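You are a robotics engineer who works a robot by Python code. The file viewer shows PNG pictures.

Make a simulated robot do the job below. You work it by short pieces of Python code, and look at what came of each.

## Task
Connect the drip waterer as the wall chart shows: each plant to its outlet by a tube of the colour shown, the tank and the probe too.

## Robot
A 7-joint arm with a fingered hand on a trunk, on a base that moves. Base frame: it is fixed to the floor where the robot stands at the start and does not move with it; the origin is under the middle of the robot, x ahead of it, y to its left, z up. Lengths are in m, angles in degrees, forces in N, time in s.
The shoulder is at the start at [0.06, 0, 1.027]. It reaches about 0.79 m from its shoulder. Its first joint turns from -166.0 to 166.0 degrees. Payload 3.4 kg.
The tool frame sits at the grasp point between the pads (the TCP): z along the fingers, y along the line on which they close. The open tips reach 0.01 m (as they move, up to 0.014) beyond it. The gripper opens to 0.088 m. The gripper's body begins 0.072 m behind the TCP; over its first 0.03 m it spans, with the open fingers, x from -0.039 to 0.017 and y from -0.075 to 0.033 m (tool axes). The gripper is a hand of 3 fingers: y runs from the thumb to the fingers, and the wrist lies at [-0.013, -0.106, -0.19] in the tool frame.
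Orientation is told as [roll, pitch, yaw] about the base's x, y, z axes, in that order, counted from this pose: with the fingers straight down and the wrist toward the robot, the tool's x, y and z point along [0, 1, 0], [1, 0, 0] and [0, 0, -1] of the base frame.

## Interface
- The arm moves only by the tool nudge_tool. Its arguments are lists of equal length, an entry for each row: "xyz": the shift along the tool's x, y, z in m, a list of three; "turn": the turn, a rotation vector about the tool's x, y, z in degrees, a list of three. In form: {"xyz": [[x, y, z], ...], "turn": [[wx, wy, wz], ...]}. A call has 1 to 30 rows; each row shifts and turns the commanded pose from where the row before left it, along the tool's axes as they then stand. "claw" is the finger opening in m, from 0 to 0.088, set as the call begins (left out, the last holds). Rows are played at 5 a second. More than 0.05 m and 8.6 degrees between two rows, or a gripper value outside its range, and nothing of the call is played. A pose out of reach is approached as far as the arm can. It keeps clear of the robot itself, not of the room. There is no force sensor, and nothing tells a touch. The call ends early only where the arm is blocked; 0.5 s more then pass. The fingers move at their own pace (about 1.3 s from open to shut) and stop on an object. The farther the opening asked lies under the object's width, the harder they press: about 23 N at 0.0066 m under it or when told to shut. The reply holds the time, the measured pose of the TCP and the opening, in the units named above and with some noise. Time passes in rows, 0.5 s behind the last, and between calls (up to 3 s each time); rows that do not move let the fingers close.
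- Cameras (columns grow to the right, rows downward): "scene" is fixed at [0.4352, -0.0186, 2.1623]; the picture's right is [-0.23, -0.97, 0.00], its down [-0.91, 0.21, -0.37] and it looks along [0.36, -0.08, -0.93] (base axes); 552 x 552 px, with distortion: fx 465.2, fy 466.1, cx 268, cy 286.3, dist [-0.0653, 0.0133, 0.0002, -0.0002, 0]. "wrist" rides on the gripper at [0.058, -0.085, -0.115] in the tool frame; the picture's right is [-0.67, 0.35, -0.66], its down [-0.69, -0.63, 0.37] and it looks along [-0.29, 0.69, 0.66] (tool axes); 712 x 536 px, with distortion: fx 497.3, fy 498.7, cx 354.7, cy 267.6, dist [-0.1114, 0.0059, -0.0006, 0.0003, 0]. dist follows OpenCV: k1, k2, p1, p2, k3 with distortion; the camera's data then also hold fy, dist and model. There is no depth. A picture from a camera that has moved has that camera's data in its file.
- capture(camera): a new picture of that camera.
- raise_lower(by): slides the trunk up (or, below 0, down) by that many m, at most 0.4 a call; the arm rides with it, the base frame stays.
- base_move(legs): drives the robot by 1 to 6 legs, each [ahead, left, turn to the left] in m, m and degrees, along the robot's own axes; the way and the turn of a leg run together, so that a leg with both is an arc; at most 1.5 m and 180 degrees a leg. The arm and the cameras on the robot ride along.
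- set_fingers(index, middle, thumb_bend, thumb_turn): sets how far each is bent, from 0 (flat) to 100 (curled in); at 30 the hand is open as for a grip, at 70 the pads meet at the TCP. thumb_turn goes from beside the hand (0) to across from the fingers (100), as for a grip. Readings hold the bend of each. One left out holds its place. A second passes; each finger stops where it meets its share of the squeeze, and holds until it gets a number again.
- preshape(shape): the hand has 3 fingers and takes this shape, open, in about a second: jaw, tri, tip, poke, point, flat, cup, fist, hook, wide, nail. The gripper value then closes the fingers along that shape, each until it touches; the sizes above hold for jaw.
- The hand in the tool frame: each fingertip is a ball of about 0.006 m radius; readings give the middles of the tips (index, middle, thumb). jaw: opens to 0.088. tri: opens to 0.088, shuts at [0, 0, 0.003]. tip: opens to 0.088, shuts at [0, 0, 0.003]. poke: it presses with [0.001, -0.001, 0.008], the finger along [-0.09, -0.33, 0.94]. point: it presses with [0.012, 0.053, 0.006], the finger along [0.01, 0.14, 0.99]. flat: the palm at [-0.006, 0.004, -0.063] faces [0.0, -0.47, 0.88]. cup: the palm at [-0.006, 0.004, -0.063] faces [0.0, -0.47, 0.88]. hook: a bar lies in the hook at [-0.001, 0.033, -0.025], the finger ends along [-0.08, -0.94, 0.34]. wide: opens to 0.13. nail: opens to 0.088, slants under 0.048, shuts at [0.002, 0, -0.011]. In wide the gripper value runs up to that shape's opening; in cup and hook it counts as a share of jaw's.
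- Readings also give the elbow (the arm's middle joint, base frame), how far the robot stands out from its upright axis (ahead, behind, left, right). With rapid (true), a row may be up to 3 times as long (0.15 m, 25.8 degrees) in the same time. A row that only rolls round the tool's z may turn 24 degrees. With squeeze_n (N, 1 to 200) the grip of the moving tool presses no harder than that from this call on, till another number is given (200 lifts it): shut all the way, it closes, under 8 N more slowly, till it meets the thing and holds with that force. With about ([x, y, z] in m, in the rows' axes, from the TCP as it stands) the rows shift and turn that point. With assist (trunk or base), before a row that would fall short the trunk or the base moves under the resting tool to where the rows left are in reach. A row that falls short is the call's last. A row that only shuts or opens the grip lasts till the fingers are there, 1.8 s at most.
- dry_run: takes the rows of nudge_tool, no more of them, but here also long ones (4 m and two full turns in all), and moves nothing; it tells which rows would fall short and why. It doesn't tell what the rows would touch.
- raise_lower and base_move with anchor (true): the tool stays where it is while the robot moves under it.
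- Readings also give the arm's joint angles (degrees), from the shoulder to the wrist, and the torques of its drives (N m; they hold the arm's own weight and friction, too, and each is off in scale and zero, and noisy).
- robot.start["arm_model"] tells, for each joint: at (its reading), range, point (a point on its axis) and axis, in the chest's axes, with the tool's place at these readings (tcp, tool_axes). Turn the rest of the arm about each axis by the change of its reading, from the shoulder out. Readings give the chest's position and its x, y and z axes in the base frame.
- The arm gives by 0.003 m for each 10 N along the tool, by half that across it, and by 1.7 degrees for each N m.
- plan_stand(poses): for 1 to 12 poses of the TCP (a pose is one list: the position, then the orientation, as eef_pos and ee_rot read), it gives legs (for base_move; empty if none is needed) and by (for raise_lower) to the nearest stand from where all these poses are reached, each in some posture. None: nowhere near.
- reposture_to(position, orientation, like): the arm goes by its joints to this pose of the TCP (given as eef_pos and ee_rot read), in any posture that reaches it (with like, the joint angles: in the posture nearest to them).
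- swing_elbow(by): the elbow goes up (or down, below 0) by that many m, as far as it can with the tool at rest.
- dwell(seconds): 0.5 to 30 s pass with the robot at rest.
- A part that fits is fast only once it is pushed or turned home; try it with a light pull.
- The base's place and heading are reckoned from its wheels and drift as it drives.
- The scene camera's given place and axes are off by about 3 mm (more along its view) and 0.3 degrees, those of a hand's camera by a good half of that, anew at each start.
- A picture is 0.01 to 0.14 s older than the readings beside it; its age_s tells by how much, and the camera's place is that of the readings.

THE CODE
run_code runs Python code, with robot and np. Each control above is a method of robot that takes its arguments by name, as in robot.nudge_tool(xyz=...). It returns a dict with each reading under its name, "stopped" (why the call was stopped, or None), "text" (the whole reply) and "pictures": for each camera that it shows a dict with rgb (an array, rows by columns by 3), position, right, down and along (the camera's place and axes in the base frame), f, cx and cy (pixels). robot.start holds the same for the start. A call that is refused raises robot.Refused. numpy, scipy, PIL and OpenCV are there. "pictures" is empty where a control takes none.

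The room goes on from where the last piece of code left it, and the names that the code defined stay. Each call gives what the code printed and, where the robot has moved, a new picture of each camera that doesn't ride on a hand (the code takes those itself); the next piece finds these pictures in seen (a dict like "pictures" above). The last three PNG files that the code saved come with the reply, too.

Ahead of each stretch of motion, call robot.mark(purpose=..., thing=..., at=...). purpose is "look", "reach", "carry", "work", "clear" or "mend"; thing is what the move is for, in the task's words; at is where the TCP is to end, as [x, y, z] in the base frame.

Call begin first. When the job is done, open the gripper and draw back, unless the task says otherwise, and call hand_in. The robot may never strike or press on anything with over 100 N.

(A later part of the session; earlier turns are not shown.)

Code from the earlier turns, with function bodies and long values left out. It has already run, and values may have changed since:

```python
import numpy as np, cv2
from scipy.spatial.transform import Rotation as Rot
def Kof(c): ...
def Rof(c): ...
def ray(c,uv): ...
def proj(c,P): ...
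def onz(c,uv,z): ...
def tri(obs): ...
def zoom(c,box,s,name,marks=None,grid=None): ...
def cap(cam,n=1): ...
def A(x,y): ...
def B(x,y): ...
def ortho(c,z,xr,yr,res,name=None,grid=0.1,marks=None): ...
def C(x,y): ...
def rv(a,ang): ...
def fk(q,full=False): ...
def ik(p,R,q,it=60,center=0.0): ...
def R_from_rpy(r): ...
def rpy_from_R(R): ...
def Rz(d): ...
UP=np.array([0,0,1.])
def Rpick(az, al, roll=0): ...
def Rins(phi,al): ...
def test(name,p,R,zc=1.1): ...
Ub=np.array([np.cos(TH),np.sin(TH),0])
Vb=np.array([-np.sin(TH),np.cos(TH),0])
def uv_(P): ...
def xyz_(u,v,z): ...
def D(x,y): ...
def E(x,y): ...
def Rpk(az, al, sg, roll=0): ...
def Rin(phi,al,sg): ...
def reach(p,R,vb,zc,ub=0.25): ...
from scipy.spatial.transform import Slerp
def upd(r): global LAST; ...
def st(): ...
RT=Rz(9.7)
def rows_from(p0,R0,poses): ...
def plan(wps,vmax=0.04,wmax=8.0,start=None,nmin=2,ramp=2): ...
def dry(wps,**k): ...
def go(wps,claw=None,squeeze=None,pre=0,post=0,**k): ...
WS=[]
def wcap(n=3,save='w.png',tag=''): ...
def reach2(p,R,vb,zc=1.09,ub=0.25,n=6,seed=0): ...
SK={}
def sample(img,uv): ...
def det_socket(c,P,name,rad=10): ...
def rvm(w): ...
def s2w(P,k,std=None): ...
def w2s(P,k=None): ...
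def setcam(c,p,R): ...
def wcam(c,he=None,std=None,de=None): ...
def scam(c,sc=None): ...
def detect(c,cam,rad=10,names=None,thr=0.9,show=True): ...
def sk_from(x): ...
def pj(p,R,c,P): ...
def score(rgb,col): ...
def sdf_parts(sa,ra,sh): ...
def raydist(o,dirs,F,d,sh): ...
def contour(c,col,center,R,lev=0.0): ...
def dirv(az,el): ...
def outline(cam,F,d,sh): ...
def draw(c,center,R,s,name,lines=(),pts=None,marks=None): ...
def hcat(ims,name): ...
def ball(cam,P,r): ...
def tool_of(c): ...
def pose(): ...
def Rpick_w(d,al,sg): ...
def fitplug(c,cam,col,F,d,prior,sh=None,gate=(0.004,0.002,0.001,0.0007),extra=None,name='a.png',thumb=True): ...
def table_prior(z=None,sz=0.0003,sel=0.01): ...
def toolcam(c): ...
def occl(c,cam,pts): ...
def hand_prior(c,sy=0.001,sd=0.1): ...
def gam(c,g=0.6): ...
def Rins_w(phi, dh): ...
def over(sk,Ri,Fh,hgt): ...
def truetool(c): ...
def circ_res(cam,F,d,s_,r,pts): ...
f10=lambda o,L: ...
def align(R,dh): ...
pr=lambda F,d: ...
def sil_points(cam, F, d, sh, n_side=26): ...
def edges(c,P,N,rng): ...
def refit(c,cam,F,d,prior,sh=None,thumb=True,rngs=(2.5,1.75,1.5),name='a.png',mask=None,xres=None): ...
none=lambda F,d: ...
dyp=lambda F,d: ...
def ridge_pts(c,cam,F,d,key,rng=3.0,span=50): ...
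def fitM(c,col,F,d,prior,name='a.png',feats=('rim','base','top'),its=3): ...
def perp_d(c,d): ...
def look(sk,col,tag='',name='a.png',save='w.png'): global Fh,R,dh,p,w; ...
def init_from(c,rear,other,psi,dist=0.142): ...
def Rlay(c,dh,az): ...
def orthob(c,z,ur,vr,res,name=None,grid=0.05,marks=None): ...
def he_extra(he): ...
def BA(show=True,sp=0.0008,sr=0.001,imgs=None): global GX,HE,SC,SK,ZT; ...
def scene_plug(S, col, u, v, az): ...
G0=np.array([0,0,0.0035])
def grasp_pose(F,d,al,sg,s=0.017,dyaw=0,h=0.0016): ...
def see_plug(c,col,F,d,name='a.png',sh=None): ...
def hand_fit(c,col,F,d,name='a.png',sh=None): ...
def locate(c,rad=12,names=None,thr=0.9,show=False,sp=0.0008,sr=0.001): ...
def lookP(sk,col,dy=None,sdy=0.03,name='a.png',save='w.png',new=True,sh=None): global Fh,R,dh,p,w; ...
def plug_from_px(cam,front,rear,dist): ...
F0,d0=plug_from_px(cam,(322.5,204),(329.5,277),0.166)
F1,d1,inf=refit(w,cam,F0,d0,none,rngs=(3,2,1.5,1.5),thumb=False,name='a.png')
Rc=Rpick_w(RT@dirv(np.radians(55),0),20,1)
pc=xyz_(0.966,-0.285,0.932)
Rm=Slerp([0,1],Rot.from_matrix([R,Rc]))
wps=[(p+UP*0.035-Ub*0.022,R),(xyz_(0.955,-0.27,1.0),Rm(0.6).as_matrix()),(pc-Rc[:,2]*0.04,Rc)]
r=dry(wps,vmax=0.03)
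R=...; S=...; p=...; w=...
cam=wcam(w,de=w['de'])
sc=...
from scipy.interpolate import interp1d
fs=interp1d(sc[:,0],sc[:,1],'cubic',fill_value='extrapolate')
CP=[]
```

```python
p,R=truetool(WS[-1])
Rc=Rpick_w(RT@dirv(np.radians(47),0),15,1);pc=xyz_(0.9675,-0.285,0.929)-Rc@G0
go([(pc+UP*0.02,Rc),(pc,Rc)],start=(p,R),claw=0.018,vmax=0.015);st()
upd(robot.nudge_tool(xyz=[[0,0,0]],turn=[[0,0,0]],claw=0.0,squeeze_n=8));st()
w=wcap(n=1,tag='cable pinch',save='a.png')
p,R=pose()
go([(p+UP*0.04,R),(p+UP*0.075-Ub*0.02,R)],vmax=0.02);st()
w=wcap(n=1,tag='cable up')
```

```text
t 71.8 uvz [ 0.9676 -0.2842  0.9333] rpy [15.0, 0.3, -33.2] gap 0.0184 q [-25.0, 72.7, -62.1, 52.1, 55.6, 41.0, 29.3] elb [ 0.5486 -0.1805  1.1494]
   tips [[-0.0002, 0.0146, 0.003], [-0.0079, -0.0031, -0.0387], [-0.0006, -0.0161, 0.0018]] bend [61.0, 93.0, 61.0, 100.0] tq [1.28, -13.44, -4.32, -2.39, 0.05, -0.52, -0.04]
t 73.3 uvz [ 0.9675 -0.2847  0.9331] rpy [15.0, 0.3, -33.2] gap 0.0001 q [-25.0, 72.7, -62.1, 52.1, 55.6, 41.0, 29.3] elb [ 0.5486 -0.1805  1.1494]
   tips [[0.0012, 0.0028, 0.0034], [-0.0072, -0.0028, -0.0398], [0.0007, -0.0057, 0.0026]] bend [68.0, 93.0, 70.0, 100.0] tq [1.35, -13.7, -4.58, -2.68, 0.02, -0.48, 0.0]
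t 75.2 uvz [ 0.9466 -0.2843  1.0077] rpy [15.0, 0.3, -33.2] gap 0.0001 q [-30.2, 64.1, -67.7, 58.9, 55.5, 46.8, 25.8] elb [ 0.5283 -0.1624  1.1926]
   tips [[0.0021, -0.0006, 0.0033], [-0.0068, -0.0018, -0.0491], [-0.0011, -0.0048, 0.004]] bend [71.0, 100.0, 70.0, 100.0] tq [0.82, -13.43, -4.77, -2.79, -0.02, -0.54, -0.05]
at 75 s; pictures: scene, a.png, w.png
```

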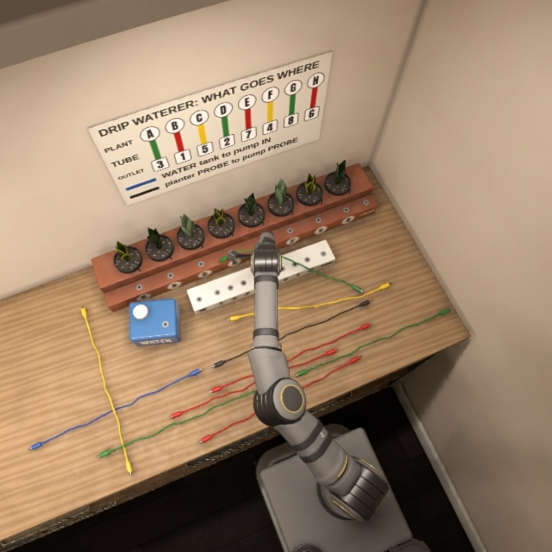

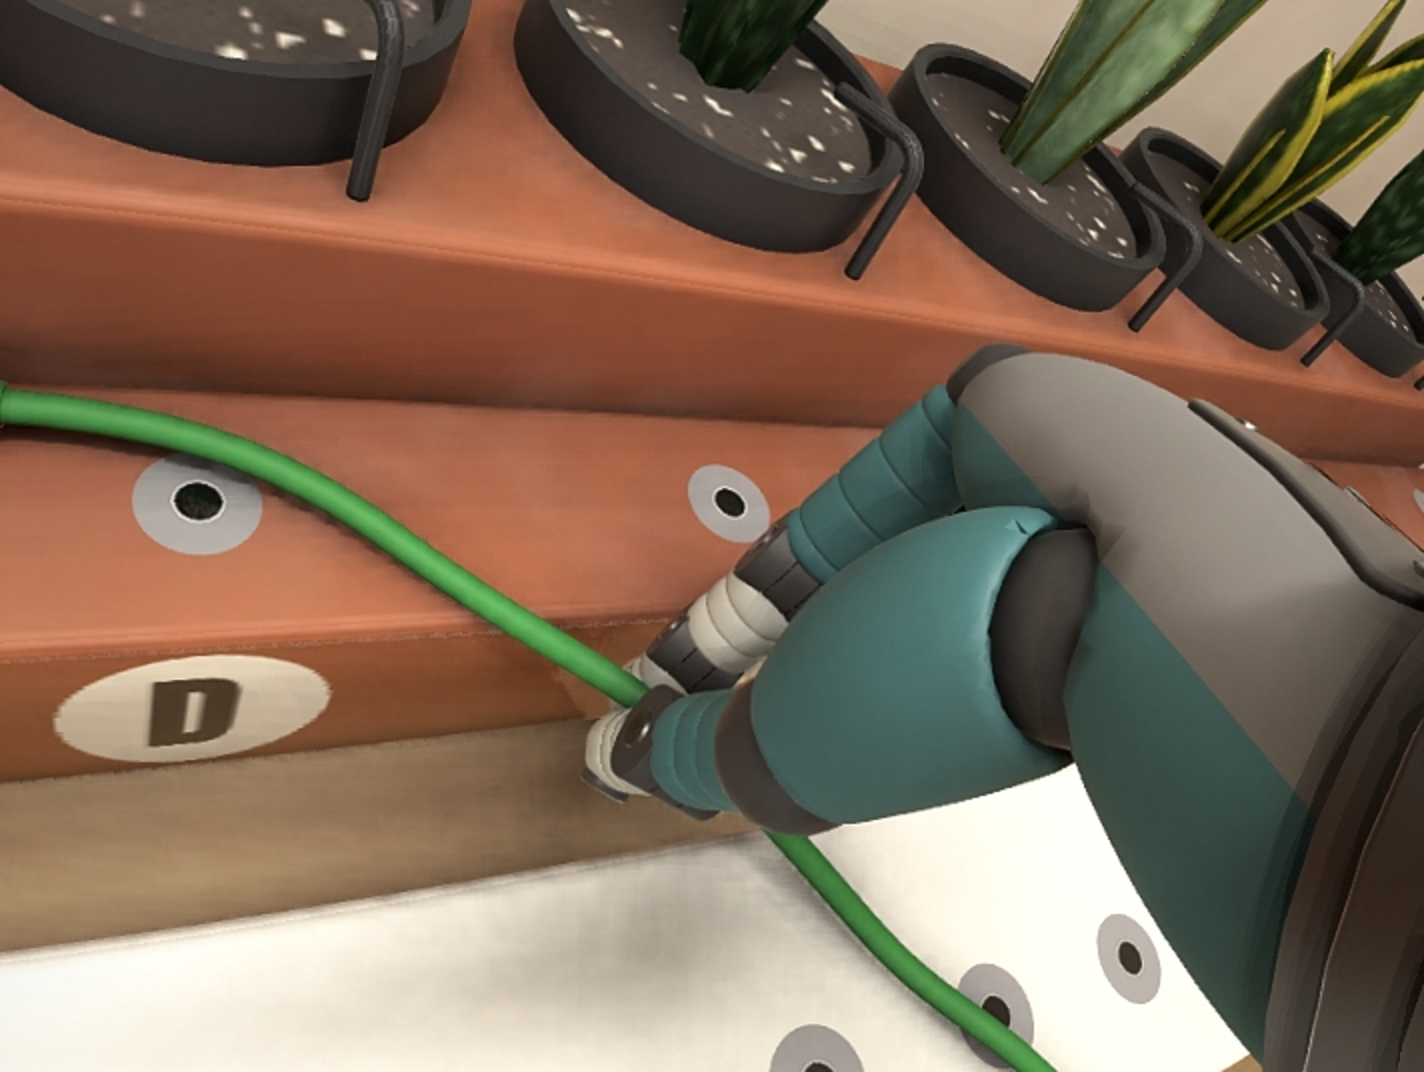

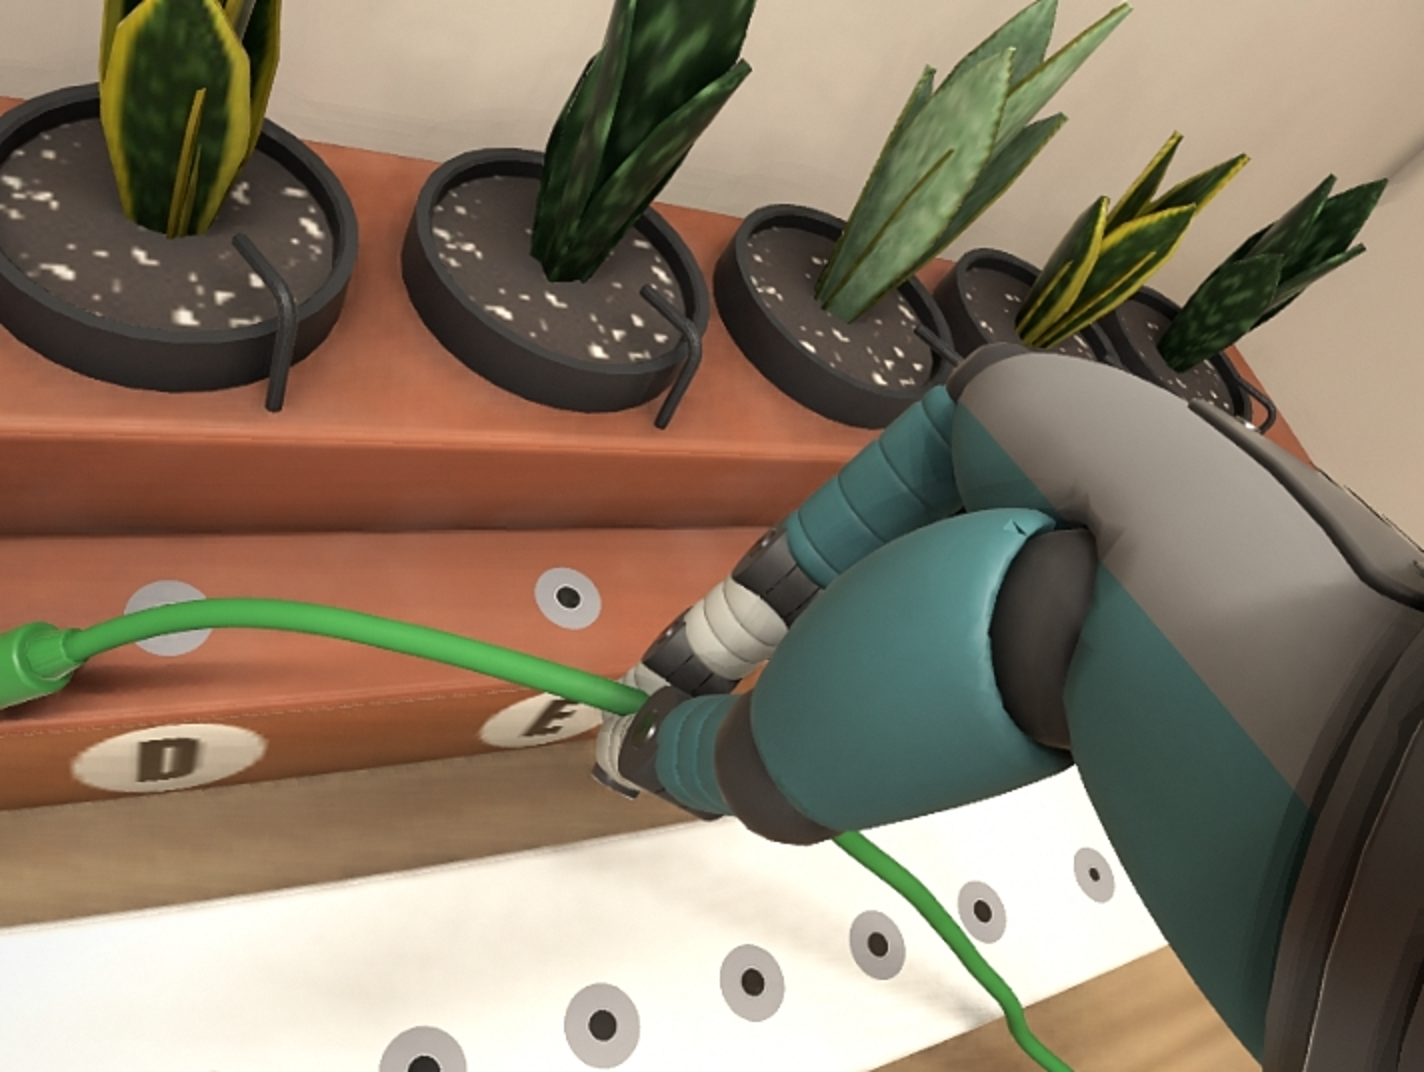

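```python
p,R=locate(WS[-1])
Rl=Rpick_w(RT@dirv(np.radians(78),0),25,1);Rm=Slerp([0,1],Rot.from_matrix([R,Rl]))
wps=[(p+UP*0.035-Ub*0.02,R),(xyz_(0.80,-0.27,1.02),Rm(0.7).as_matrix()),(xyz_(0.775,-0.235,0.95),Rl),(xyz_(0.775,-0.225,0.894),Rl)]
r=dry(wps,vmax=0.025)
if 'every row' in r['text']:
    go(wps,vmax=0.025,start=(p,R));st();w=wcap(n=1,tag='cable down');locate(w)
```

```text
15 rows: every row is in reach
fingertips at the last pose, as now bent (base frame): [[0.804, -0.087, 0.89], [0.8, -0.117, 0.934], [0.798, -0.089, 0.889]]
t 79.1 uvz [ 0.7751 -0.2244  0.894 ] rpy [24.8, -0.4, -2.5] gap 0.0001 q [-30.8, 34.7, -39.9, 119.6, 115.6, 33.0, -81.3] elb [ 0.4615 -0.1894  1.2899]
   tips [[0.0021, -0.0006, 0.0033], [-0.0068, -0.0018, -0.0491], [-0.0011, -0.0048, 0.004]] bend [71.0, 100.0, 70.0, 100.0] tq [1.19, -8.52, -2.39, -3.04, 0.33, 0.39, -0.03]
at 79 s; pictures: scene, w.png
```

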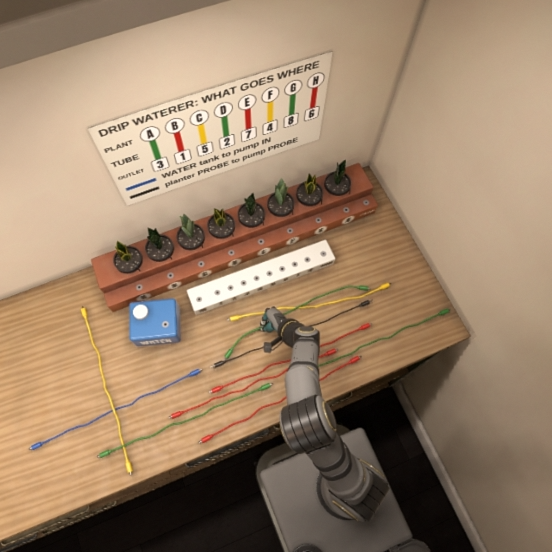

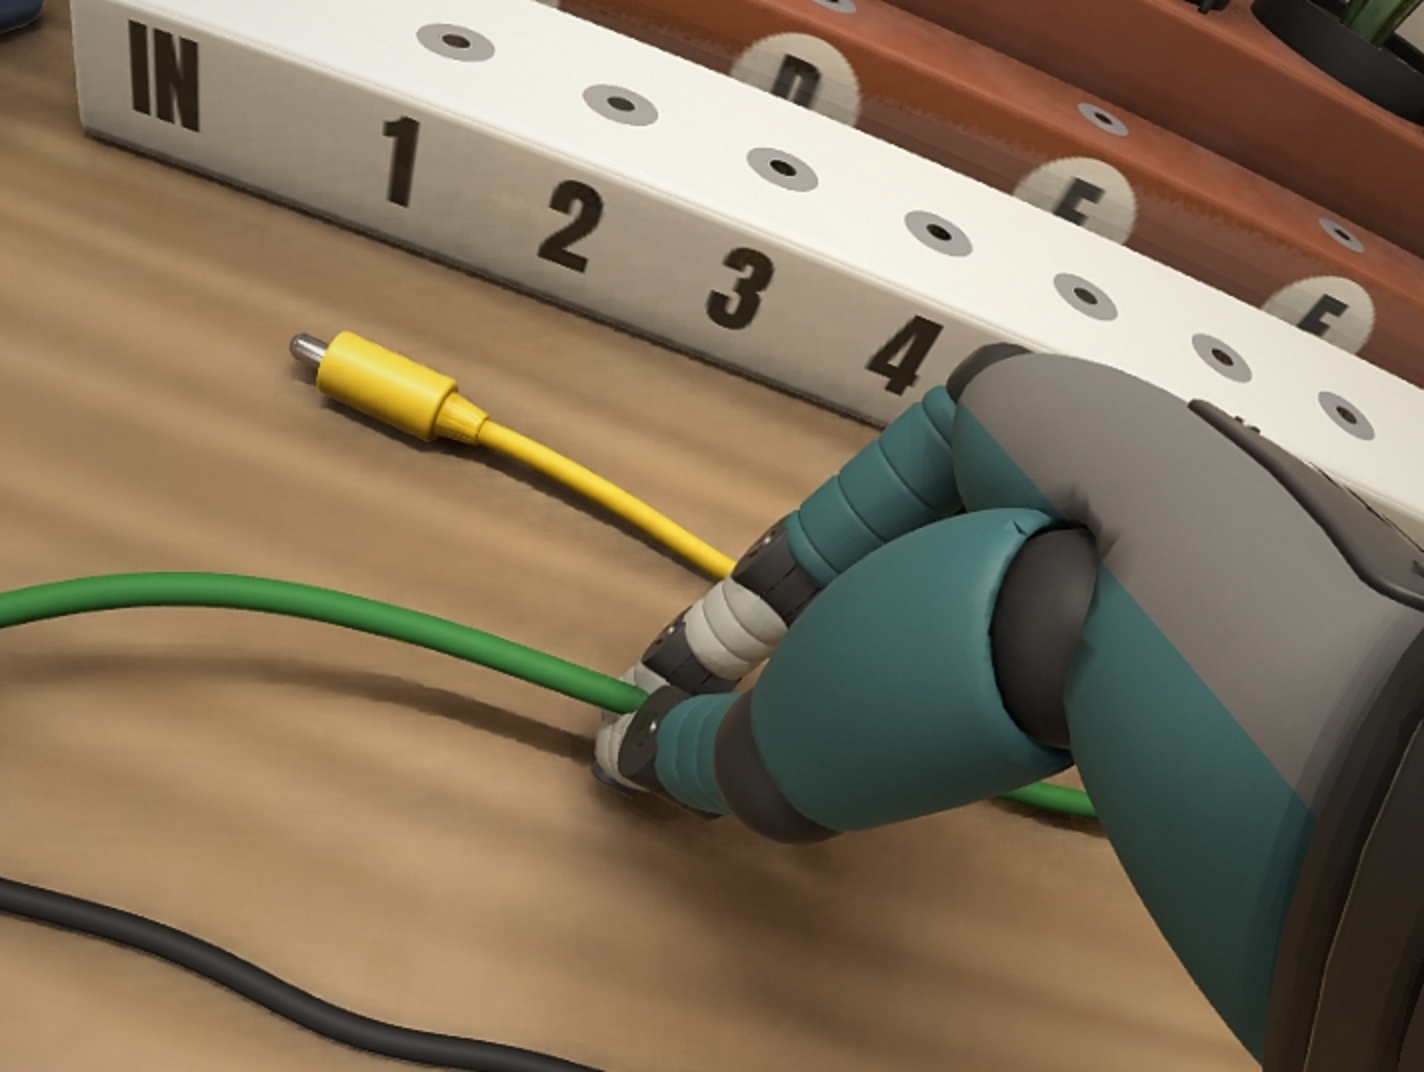

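```python
BA(4)
S=scam(cap('scene',4));orthob(S,0.886,(0.6,0.95),(-0.7,0.1),0.0005,'a.png')
```

```text
GX [0.9822 0.2277 0.9298 0.1736 0.094  0.0692 0.9208 0.0128 0.9198 0.1556 0.04   0.0552 0.052  0.8482 0.1643 0.9547]
HE [ 1.2356  0.7851 -3.8617  1.4006  0.5981 -1.3094] sd [0.3727 0.3787 0.4809 0.8626 0.7948 0.7256] extra [ 0.2928 -0.3564]
{1: array([0., 0., 0., 0., 0., 0.])}
DP 1 rms 0.01 [ 0.04  0.3   0.59  0.06 -0.12  0.06]
cable hover 4 rms 0.08 [-0.22 -0.38  1.11 -0.03  0.01 -0.09]
cable up 6 rms 0.08 [-0.02  0.06 -0.06 -0.    0.04 -0.48]
cable down 9 rms 0.10 [-0.22  0.08  0.44  0.56 -0.02 -0.09]
at 79 s; pictures: a.png
```

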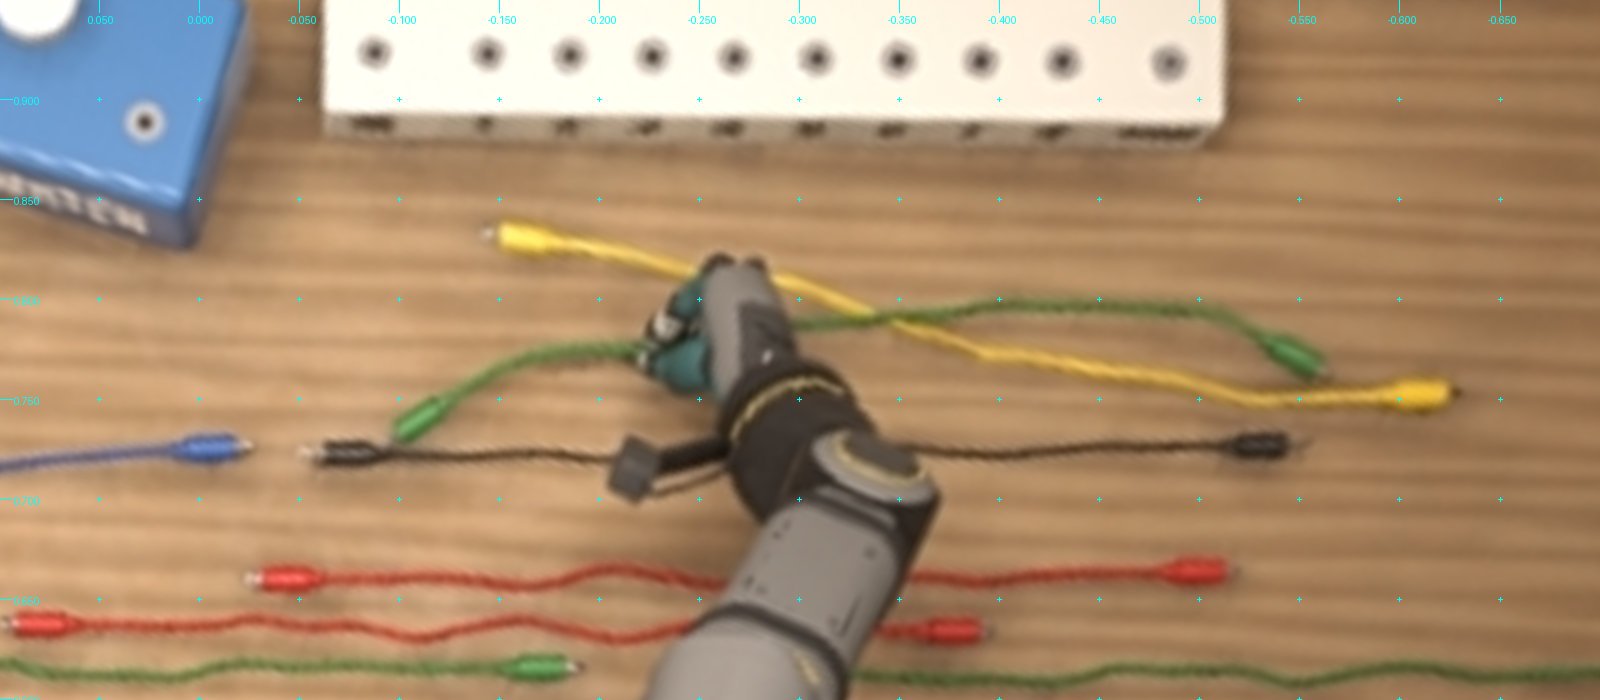

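```python
p,R=truetool(WS[-1])
go([(p+Ub*0.022-Vb*0.022,Rz(-12)@R)],start=(p,R),vmax=0.015)
p,R=pose()
robot.mark(purpose='reach',thing='green tube for plant D',at=list(xyz_(0.762,-0.14,0.888)))
pg,Rg=grasp_pose(xyz_(0.753,-0.125,0.886),RT@dirv(np.radians(118),0),40,1)
go([(p+UP*0.03,R),(pg-0.04*Rg[:,2]+UP*0.008,Rg)],claw=0.026,pre=3,squeeze=15,vmax=0.03);st()
w=wcap(n=1,tag='G3L hover2');locate(w)
S=scam(cap('scene',2));orthob(S,0.886,(0.6,0.95),(-0.7,0.1),0.0005,'a.png')
```

```text
t 84.2 uvz [ 0.7755 -0.1625  0.928 ] rpy [40.2, -0.1, 37.7] gap 0.025 q [-13.8, 45.8, -29.9, 93.1, 85.1, 70.3, -73.0] elb [ 0.5107 -0.2267  1.247 ]
   tips [[0.0004, 0.0189, 0.004], [-0.0073, -0.0029, -0.0395], [-0.0004, -0.0196, 0.0031]] bend [58.0, 93.0, 59.0, 100.0] tq [1.59, -10.89, -2.05, -4.08, 0.44, 0.53, -0.02]
at 84 s; pictures: scene, w.png, a.png
```

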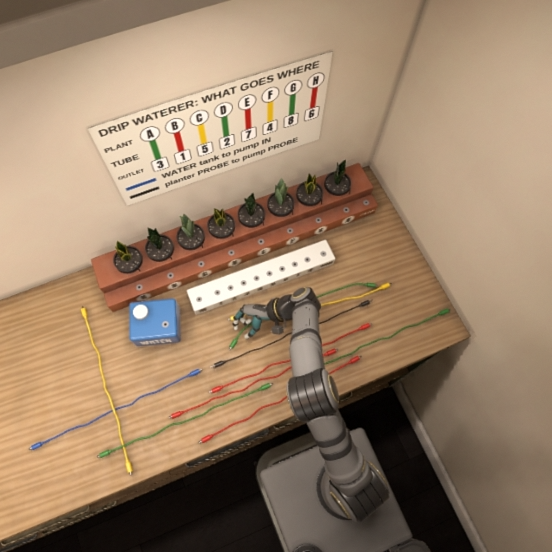

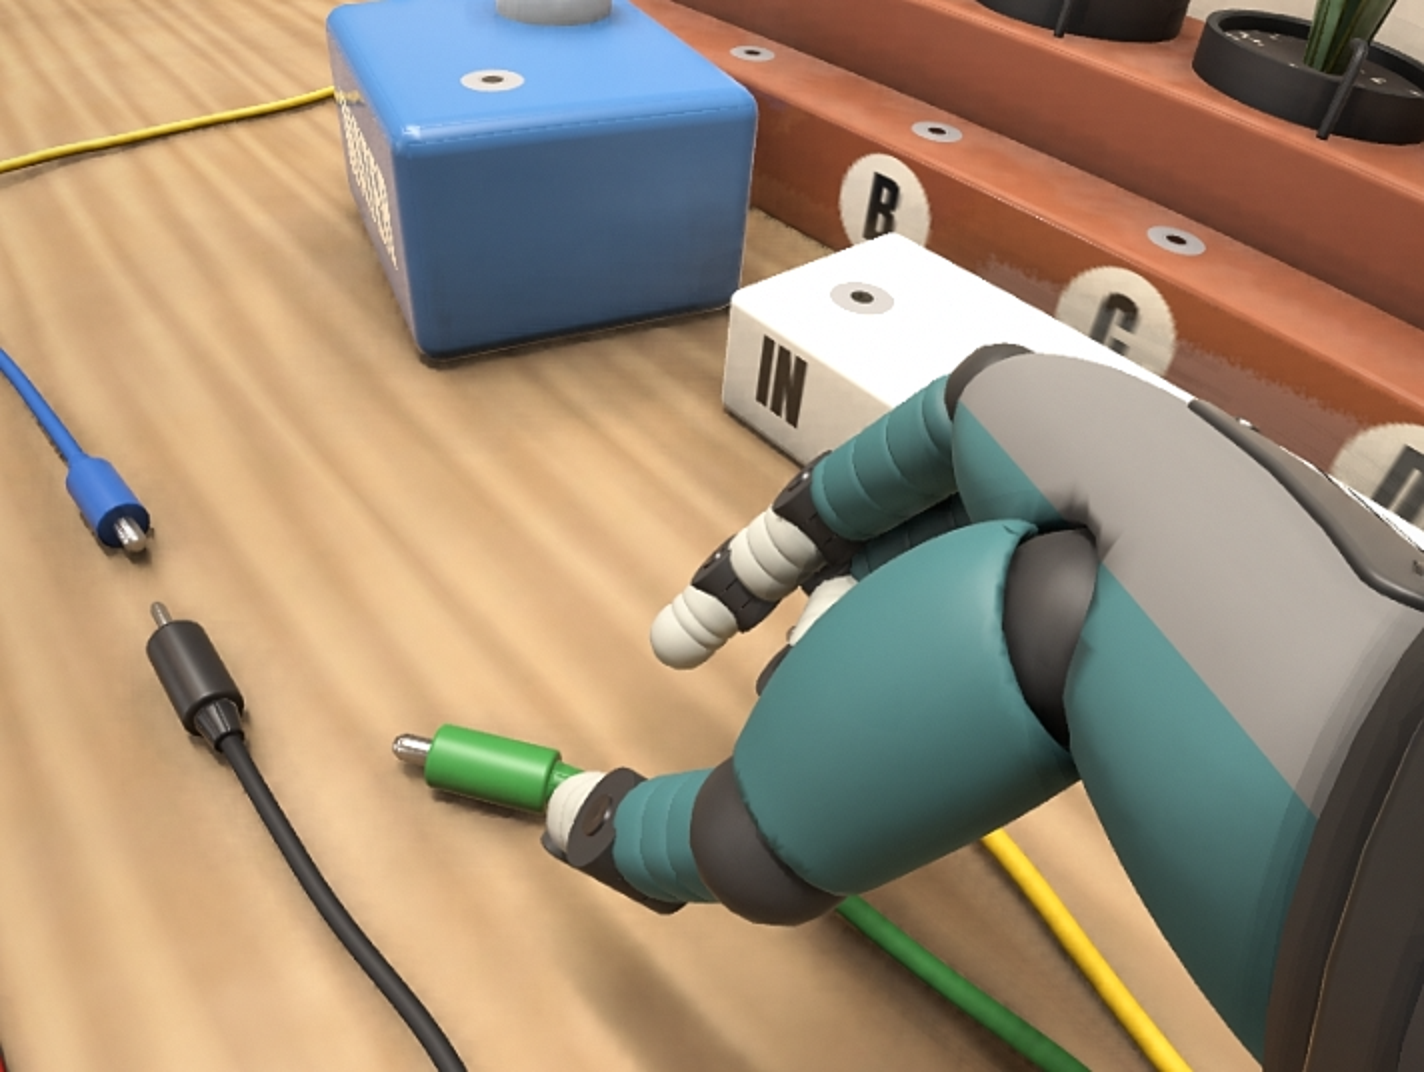

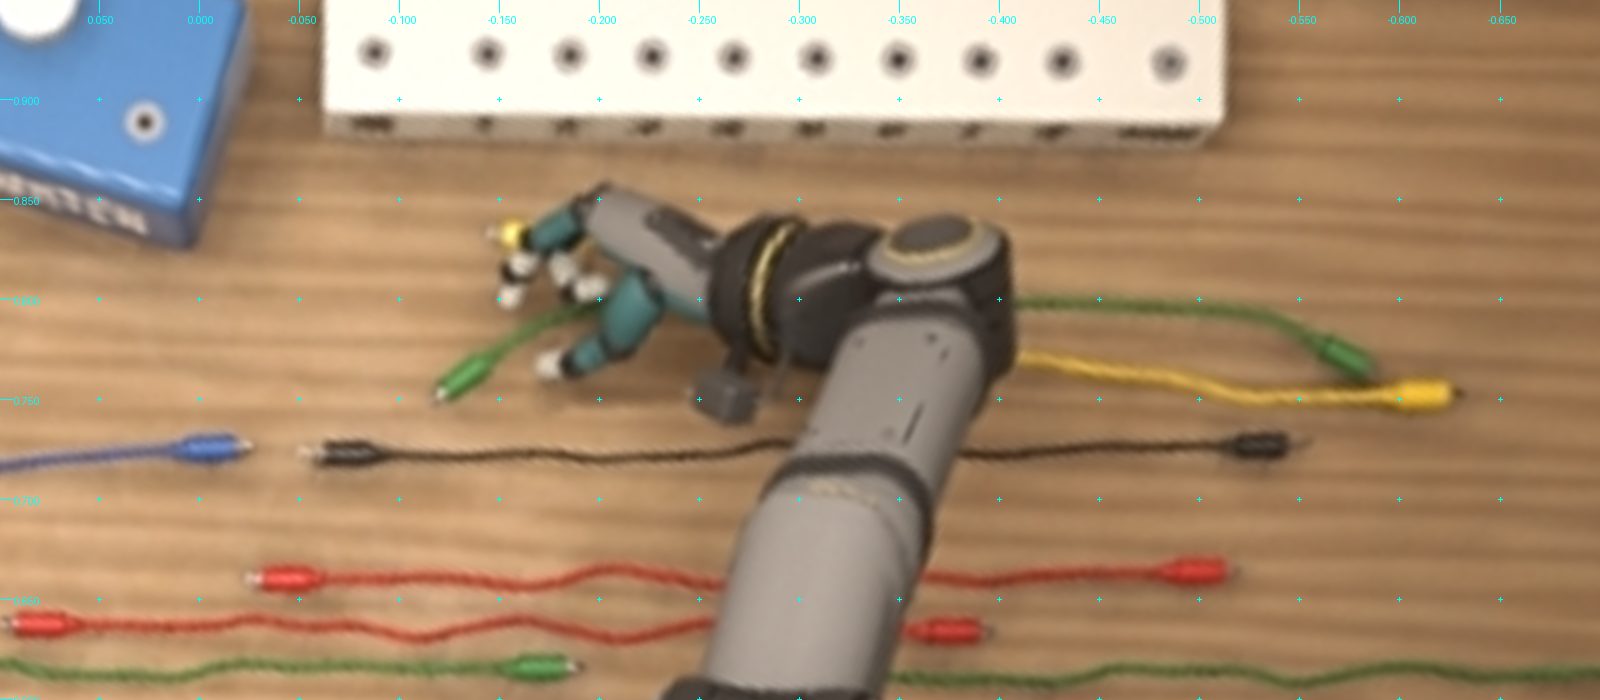

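```python
F,d=scene_plug(S,'g',0.763,-0.133,128)
w=WS[-1];F,d=see_plug(w,'g',F,d,name=None)
pg,Rg=grasp_pose(F,d,40,1,h=-0.0035);p,R=truetool(w)
go([(pg+UP*0.016-d*0.003,Rg),(pg,Rg)],start=(p,R),claw=0.024,vmax=0.015);st()
w=wcap(n=1,tag='G3L pre',save=None);locate(w);F,d=see_plug(w,'g',F,d,None);p,R=truetool(w);print('to go',uv_(grasp_pose(F,d,40,1,h=0)[0]-p)*1e3)
upd(robot.nudge_tool(xyz=[[0,0,0]],turn=[[0,0,0]],claw=0.0,squeeze_n=15));st()
w=wcap(n=1,tag='G3L closed',save=None);p,R=locate(w);Fh,dh=hand_fit(w,'g',R.T@(F-p),R.T@d,name='b.png')
robot.mark(purpose='carry',thing='green tube to plant D',at=list(SK['D']+[0,0,0.02]))
go([(p+UP*0.035,R)],start=(p,R),vmax=0.02);st()
w=wcap(n=1,tag='G3L lifted');locate(w);Fh,dh=hand_fit(w,'g',Fh,dh)
```

```text
plug [ 0.7627 -0.1332  0.8859] az 126
seen [ 0.762 -0.132  0.886] az 125.8 el -0.2 moved [-0.6  1.3  0.1] h 6.6 85 0.1
t 85.9 uvz [ 0.768  -0.1379  0.89  ] rpy [40.0, -0.2, 45.6] gap 0.024 q [-13.5, 52.7, -26.1, 88.0, 84.3, 71.5, -77.5] elb [ 0.5298 -0.2231  1.2216]
   tips [[-0.0001, 0.0186, 0.0037], [-0.0073, -0.0029, -0.0395], [0.0014, -0.0193, 0.0025]] bend [59.0, 93.0, 59.0, 100.0] tq [0.48, -7.83, -1.03, -1.05, -0.66, -0.61, -0.26]
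seen [ 0.7615 -0.1323  0.8858] az 126.2 el -0.0 moved [-0.6 -0.4 -0.2] h 6.4 90 0.12
to go [-0.8069  0.7682 -0.4882]
t 86.8 uvz [ 0.7676 -0.1356  0.8899] rpy [40.0, -0.6, 45.5] gap 0.0029 q [-13.4, 52.7, -26.0, 88.1, 84.6, 71.5, -77.8] elb [ 0.5298 -0.2231  1.2216]
   tips [[0.0015, 0.0109, 0.0051], [-0.0073, -0.0029, -0.0395], [0.0013, -0.0108, 0.003]] bend [62.0, 93.0, 67.0, 100.0] tq [0.59, -6.59, -1.88, -0.56, -1.35, -0.45, -0.2]
held F [0.0133 0.0009 0.0161] d [0.7811 0.0012 0.6244] al 38.6 s -16.8 off [-1.3  0.8  1.6] 60 0.07 [0.21 0.41 0.57 0.33 2.36]
t 88.2 uvz [ 0.7674 -0.1373  0.9212] rpy [40.1, 0.0, 45.6] gap 0.0015 q [-15.5, 48.4, -28.8, 89.4, 82.6, 73.2, -74.1] elb [ 0.5176 -0.2174  1.238 ]
   tips [[0.0005, 0.0092, 0.0041], [-0.0074, -0.002, -0.0493], [0.0013, -0.0108, 0.003]] bend [65.0, 100.0, 69.0, 100.0] tq [1.43, -12.42, -2.42, -3.82, 0.43, 0.56, 0.02]
held F [0.0116 0.0007 0.0187] d [0.7641 0.0108 0.645 ] al 40.2 s -17.9 off [-3.   1.3  3.6] 63 0.08 [0.17 0.37 0.54 0.34 2.29]
at 88 s; pictures: scene, b.png, w.png, a.png
```

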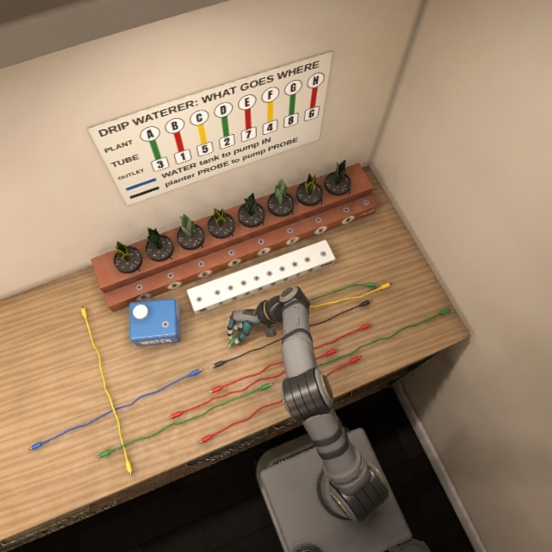

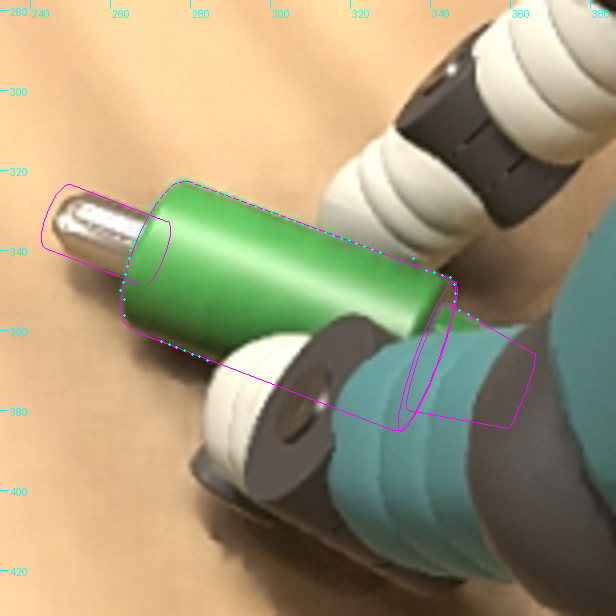

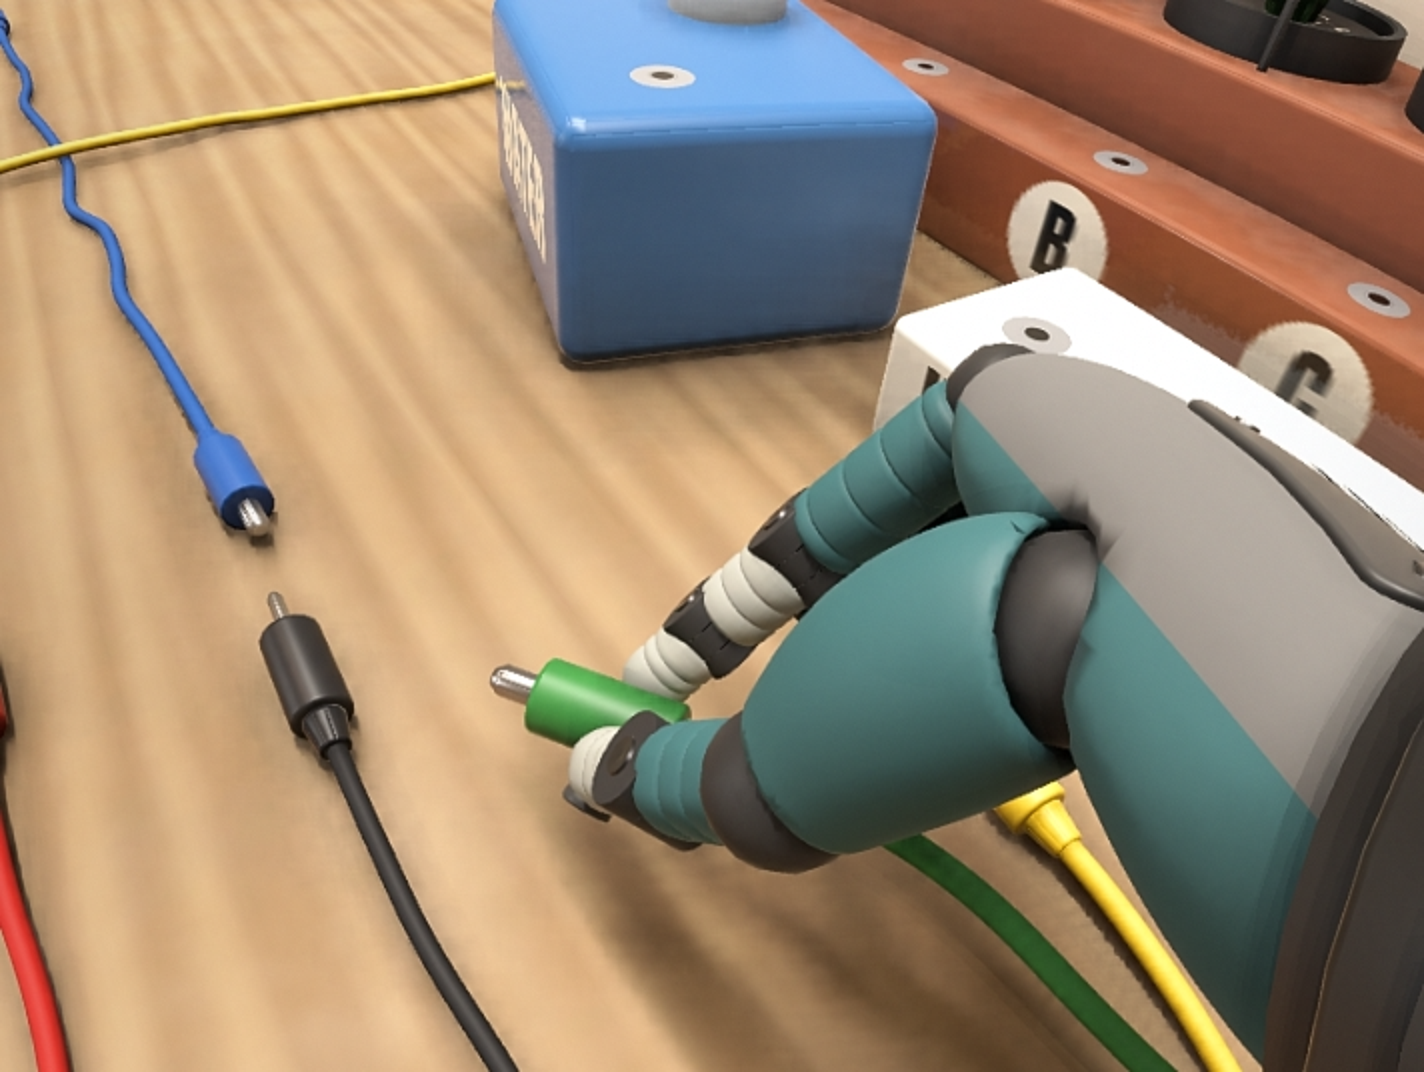

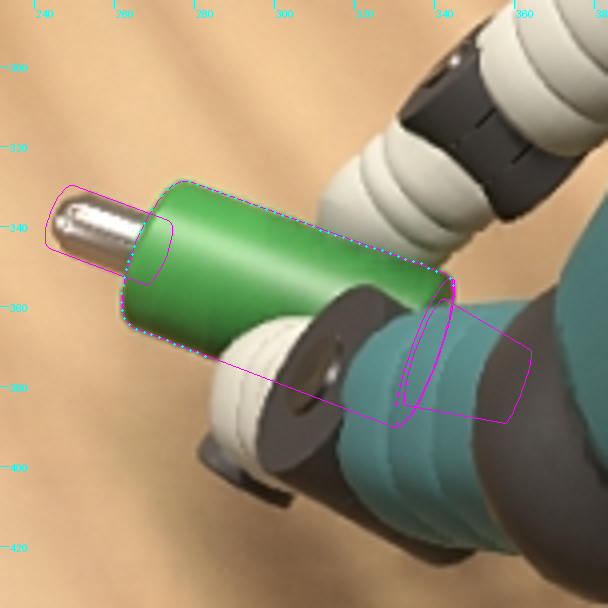

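```python
w=wcap(n=1,tag='check',save=None);p,R=locate(w);Fh,dh=hand_fit(w,'g',Fh,dh,name=None)
robot.mark(purpose='mend',thing='green tube: grip anew',at=list(p-UP*0.028))
go([(p-UP*0.028,R)],start=(p,R),vmax=0.02);st()
p,R=pose();F,d=p+R@Fh,R@dh
go([(p+UP*0.012-d*0.003,R),(p-0.03*R[:,2]+UP*0.012,R)],claw=0.026,pre=2,vmax=0.02)
upd(robot.preshape(shape='nail'));st()
upd(robot.nudge_tool(xyz=[[0,0,0]],turn=[[0,0,0]],claw=0.023));st()
w=wcap(n=1,tag='nail hover');locate(w);F,d=see_plug(w,'g',F,d,None)
S=scam(cap('scene',4));orthob(S,0.92,(0.68,0.9),(-0.35,-0.05),0.00025,'a.png')
```

```text
held F [0.0119 0.0014 0.0186] d [0.765  0.0476 0.6423] al 40.0 s -18.2 off [-2.9  1.3  3.3] 65 0.08 [0.19 0.39 0.56 0.38 2.33]
t 89.6 uvz [ 0.766  -0.1375  0.8947] rpy [40.1, 0.0, 45.6] gap 0.0034 q [-14.2, 52.0, -27.0, 88.7, 84.3, 71.9, -77.1] elb [ 0.5256 -0.2187  1.2248]
   tips [[0.0011, 0.0097, 0.0052], [-0.0074, -0.002, -0.0493], [0.0005, -0.0103, 0.0021]] bend [63.0, 100.0, 67.0, 100.0] tq [1.64, -11.66, -2.03, -3.34, 0.5, 0.4, -0.06]
t 93.3 uvz [ 0.7765 -0.1523  0.929 ] rpy [40.1, 0.0, 45.6] gap 0.0817 q [-12.7, 49.5, -28.4, 85.4, 80.9, 75.0, -72.4] elb [ 0.5223 -0.228   1.2297]
   tips [[-0.0002, 0.049, 0.002], [-0.0072, -0.0029, -0.0394], [-0.0004, -0.0486, 0.0012]] bend [30.0, 93.0, 36.0, 98.0] tq [1.34, -12.03, -2.08, -3.89, 0.45, 0.43, -0.01]
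t 95.3 uvz [ 0.7764 -0.1523  0.929 ] rpy [40.1, 0.0, 45.6] gap 0.0219 q [-12.7, 49.5, -28.4, 85.4, 80.9, 75.0, -72.4] elb [ 0.5223 -0.228   1.2297]
   tips [[0.0018, 0.0151, -0.0112], [-0.0072, -0.0029, -0.0394], [0.0021, -0.0165, -0.0114]] bend [72.0, 93.0, 50.0, 100.0] tq [1.11, -12.03, -1.92, -3.75, 0.45, 0.43, -0.02]
seen [ 0.7606 -0.1318  0.8857] az 125.6 el -0.3 moved [-0.7 -2.3 -0.3] h 6.2 95 0.13
at 95 s; pictures: scene, w.png, a.png
```

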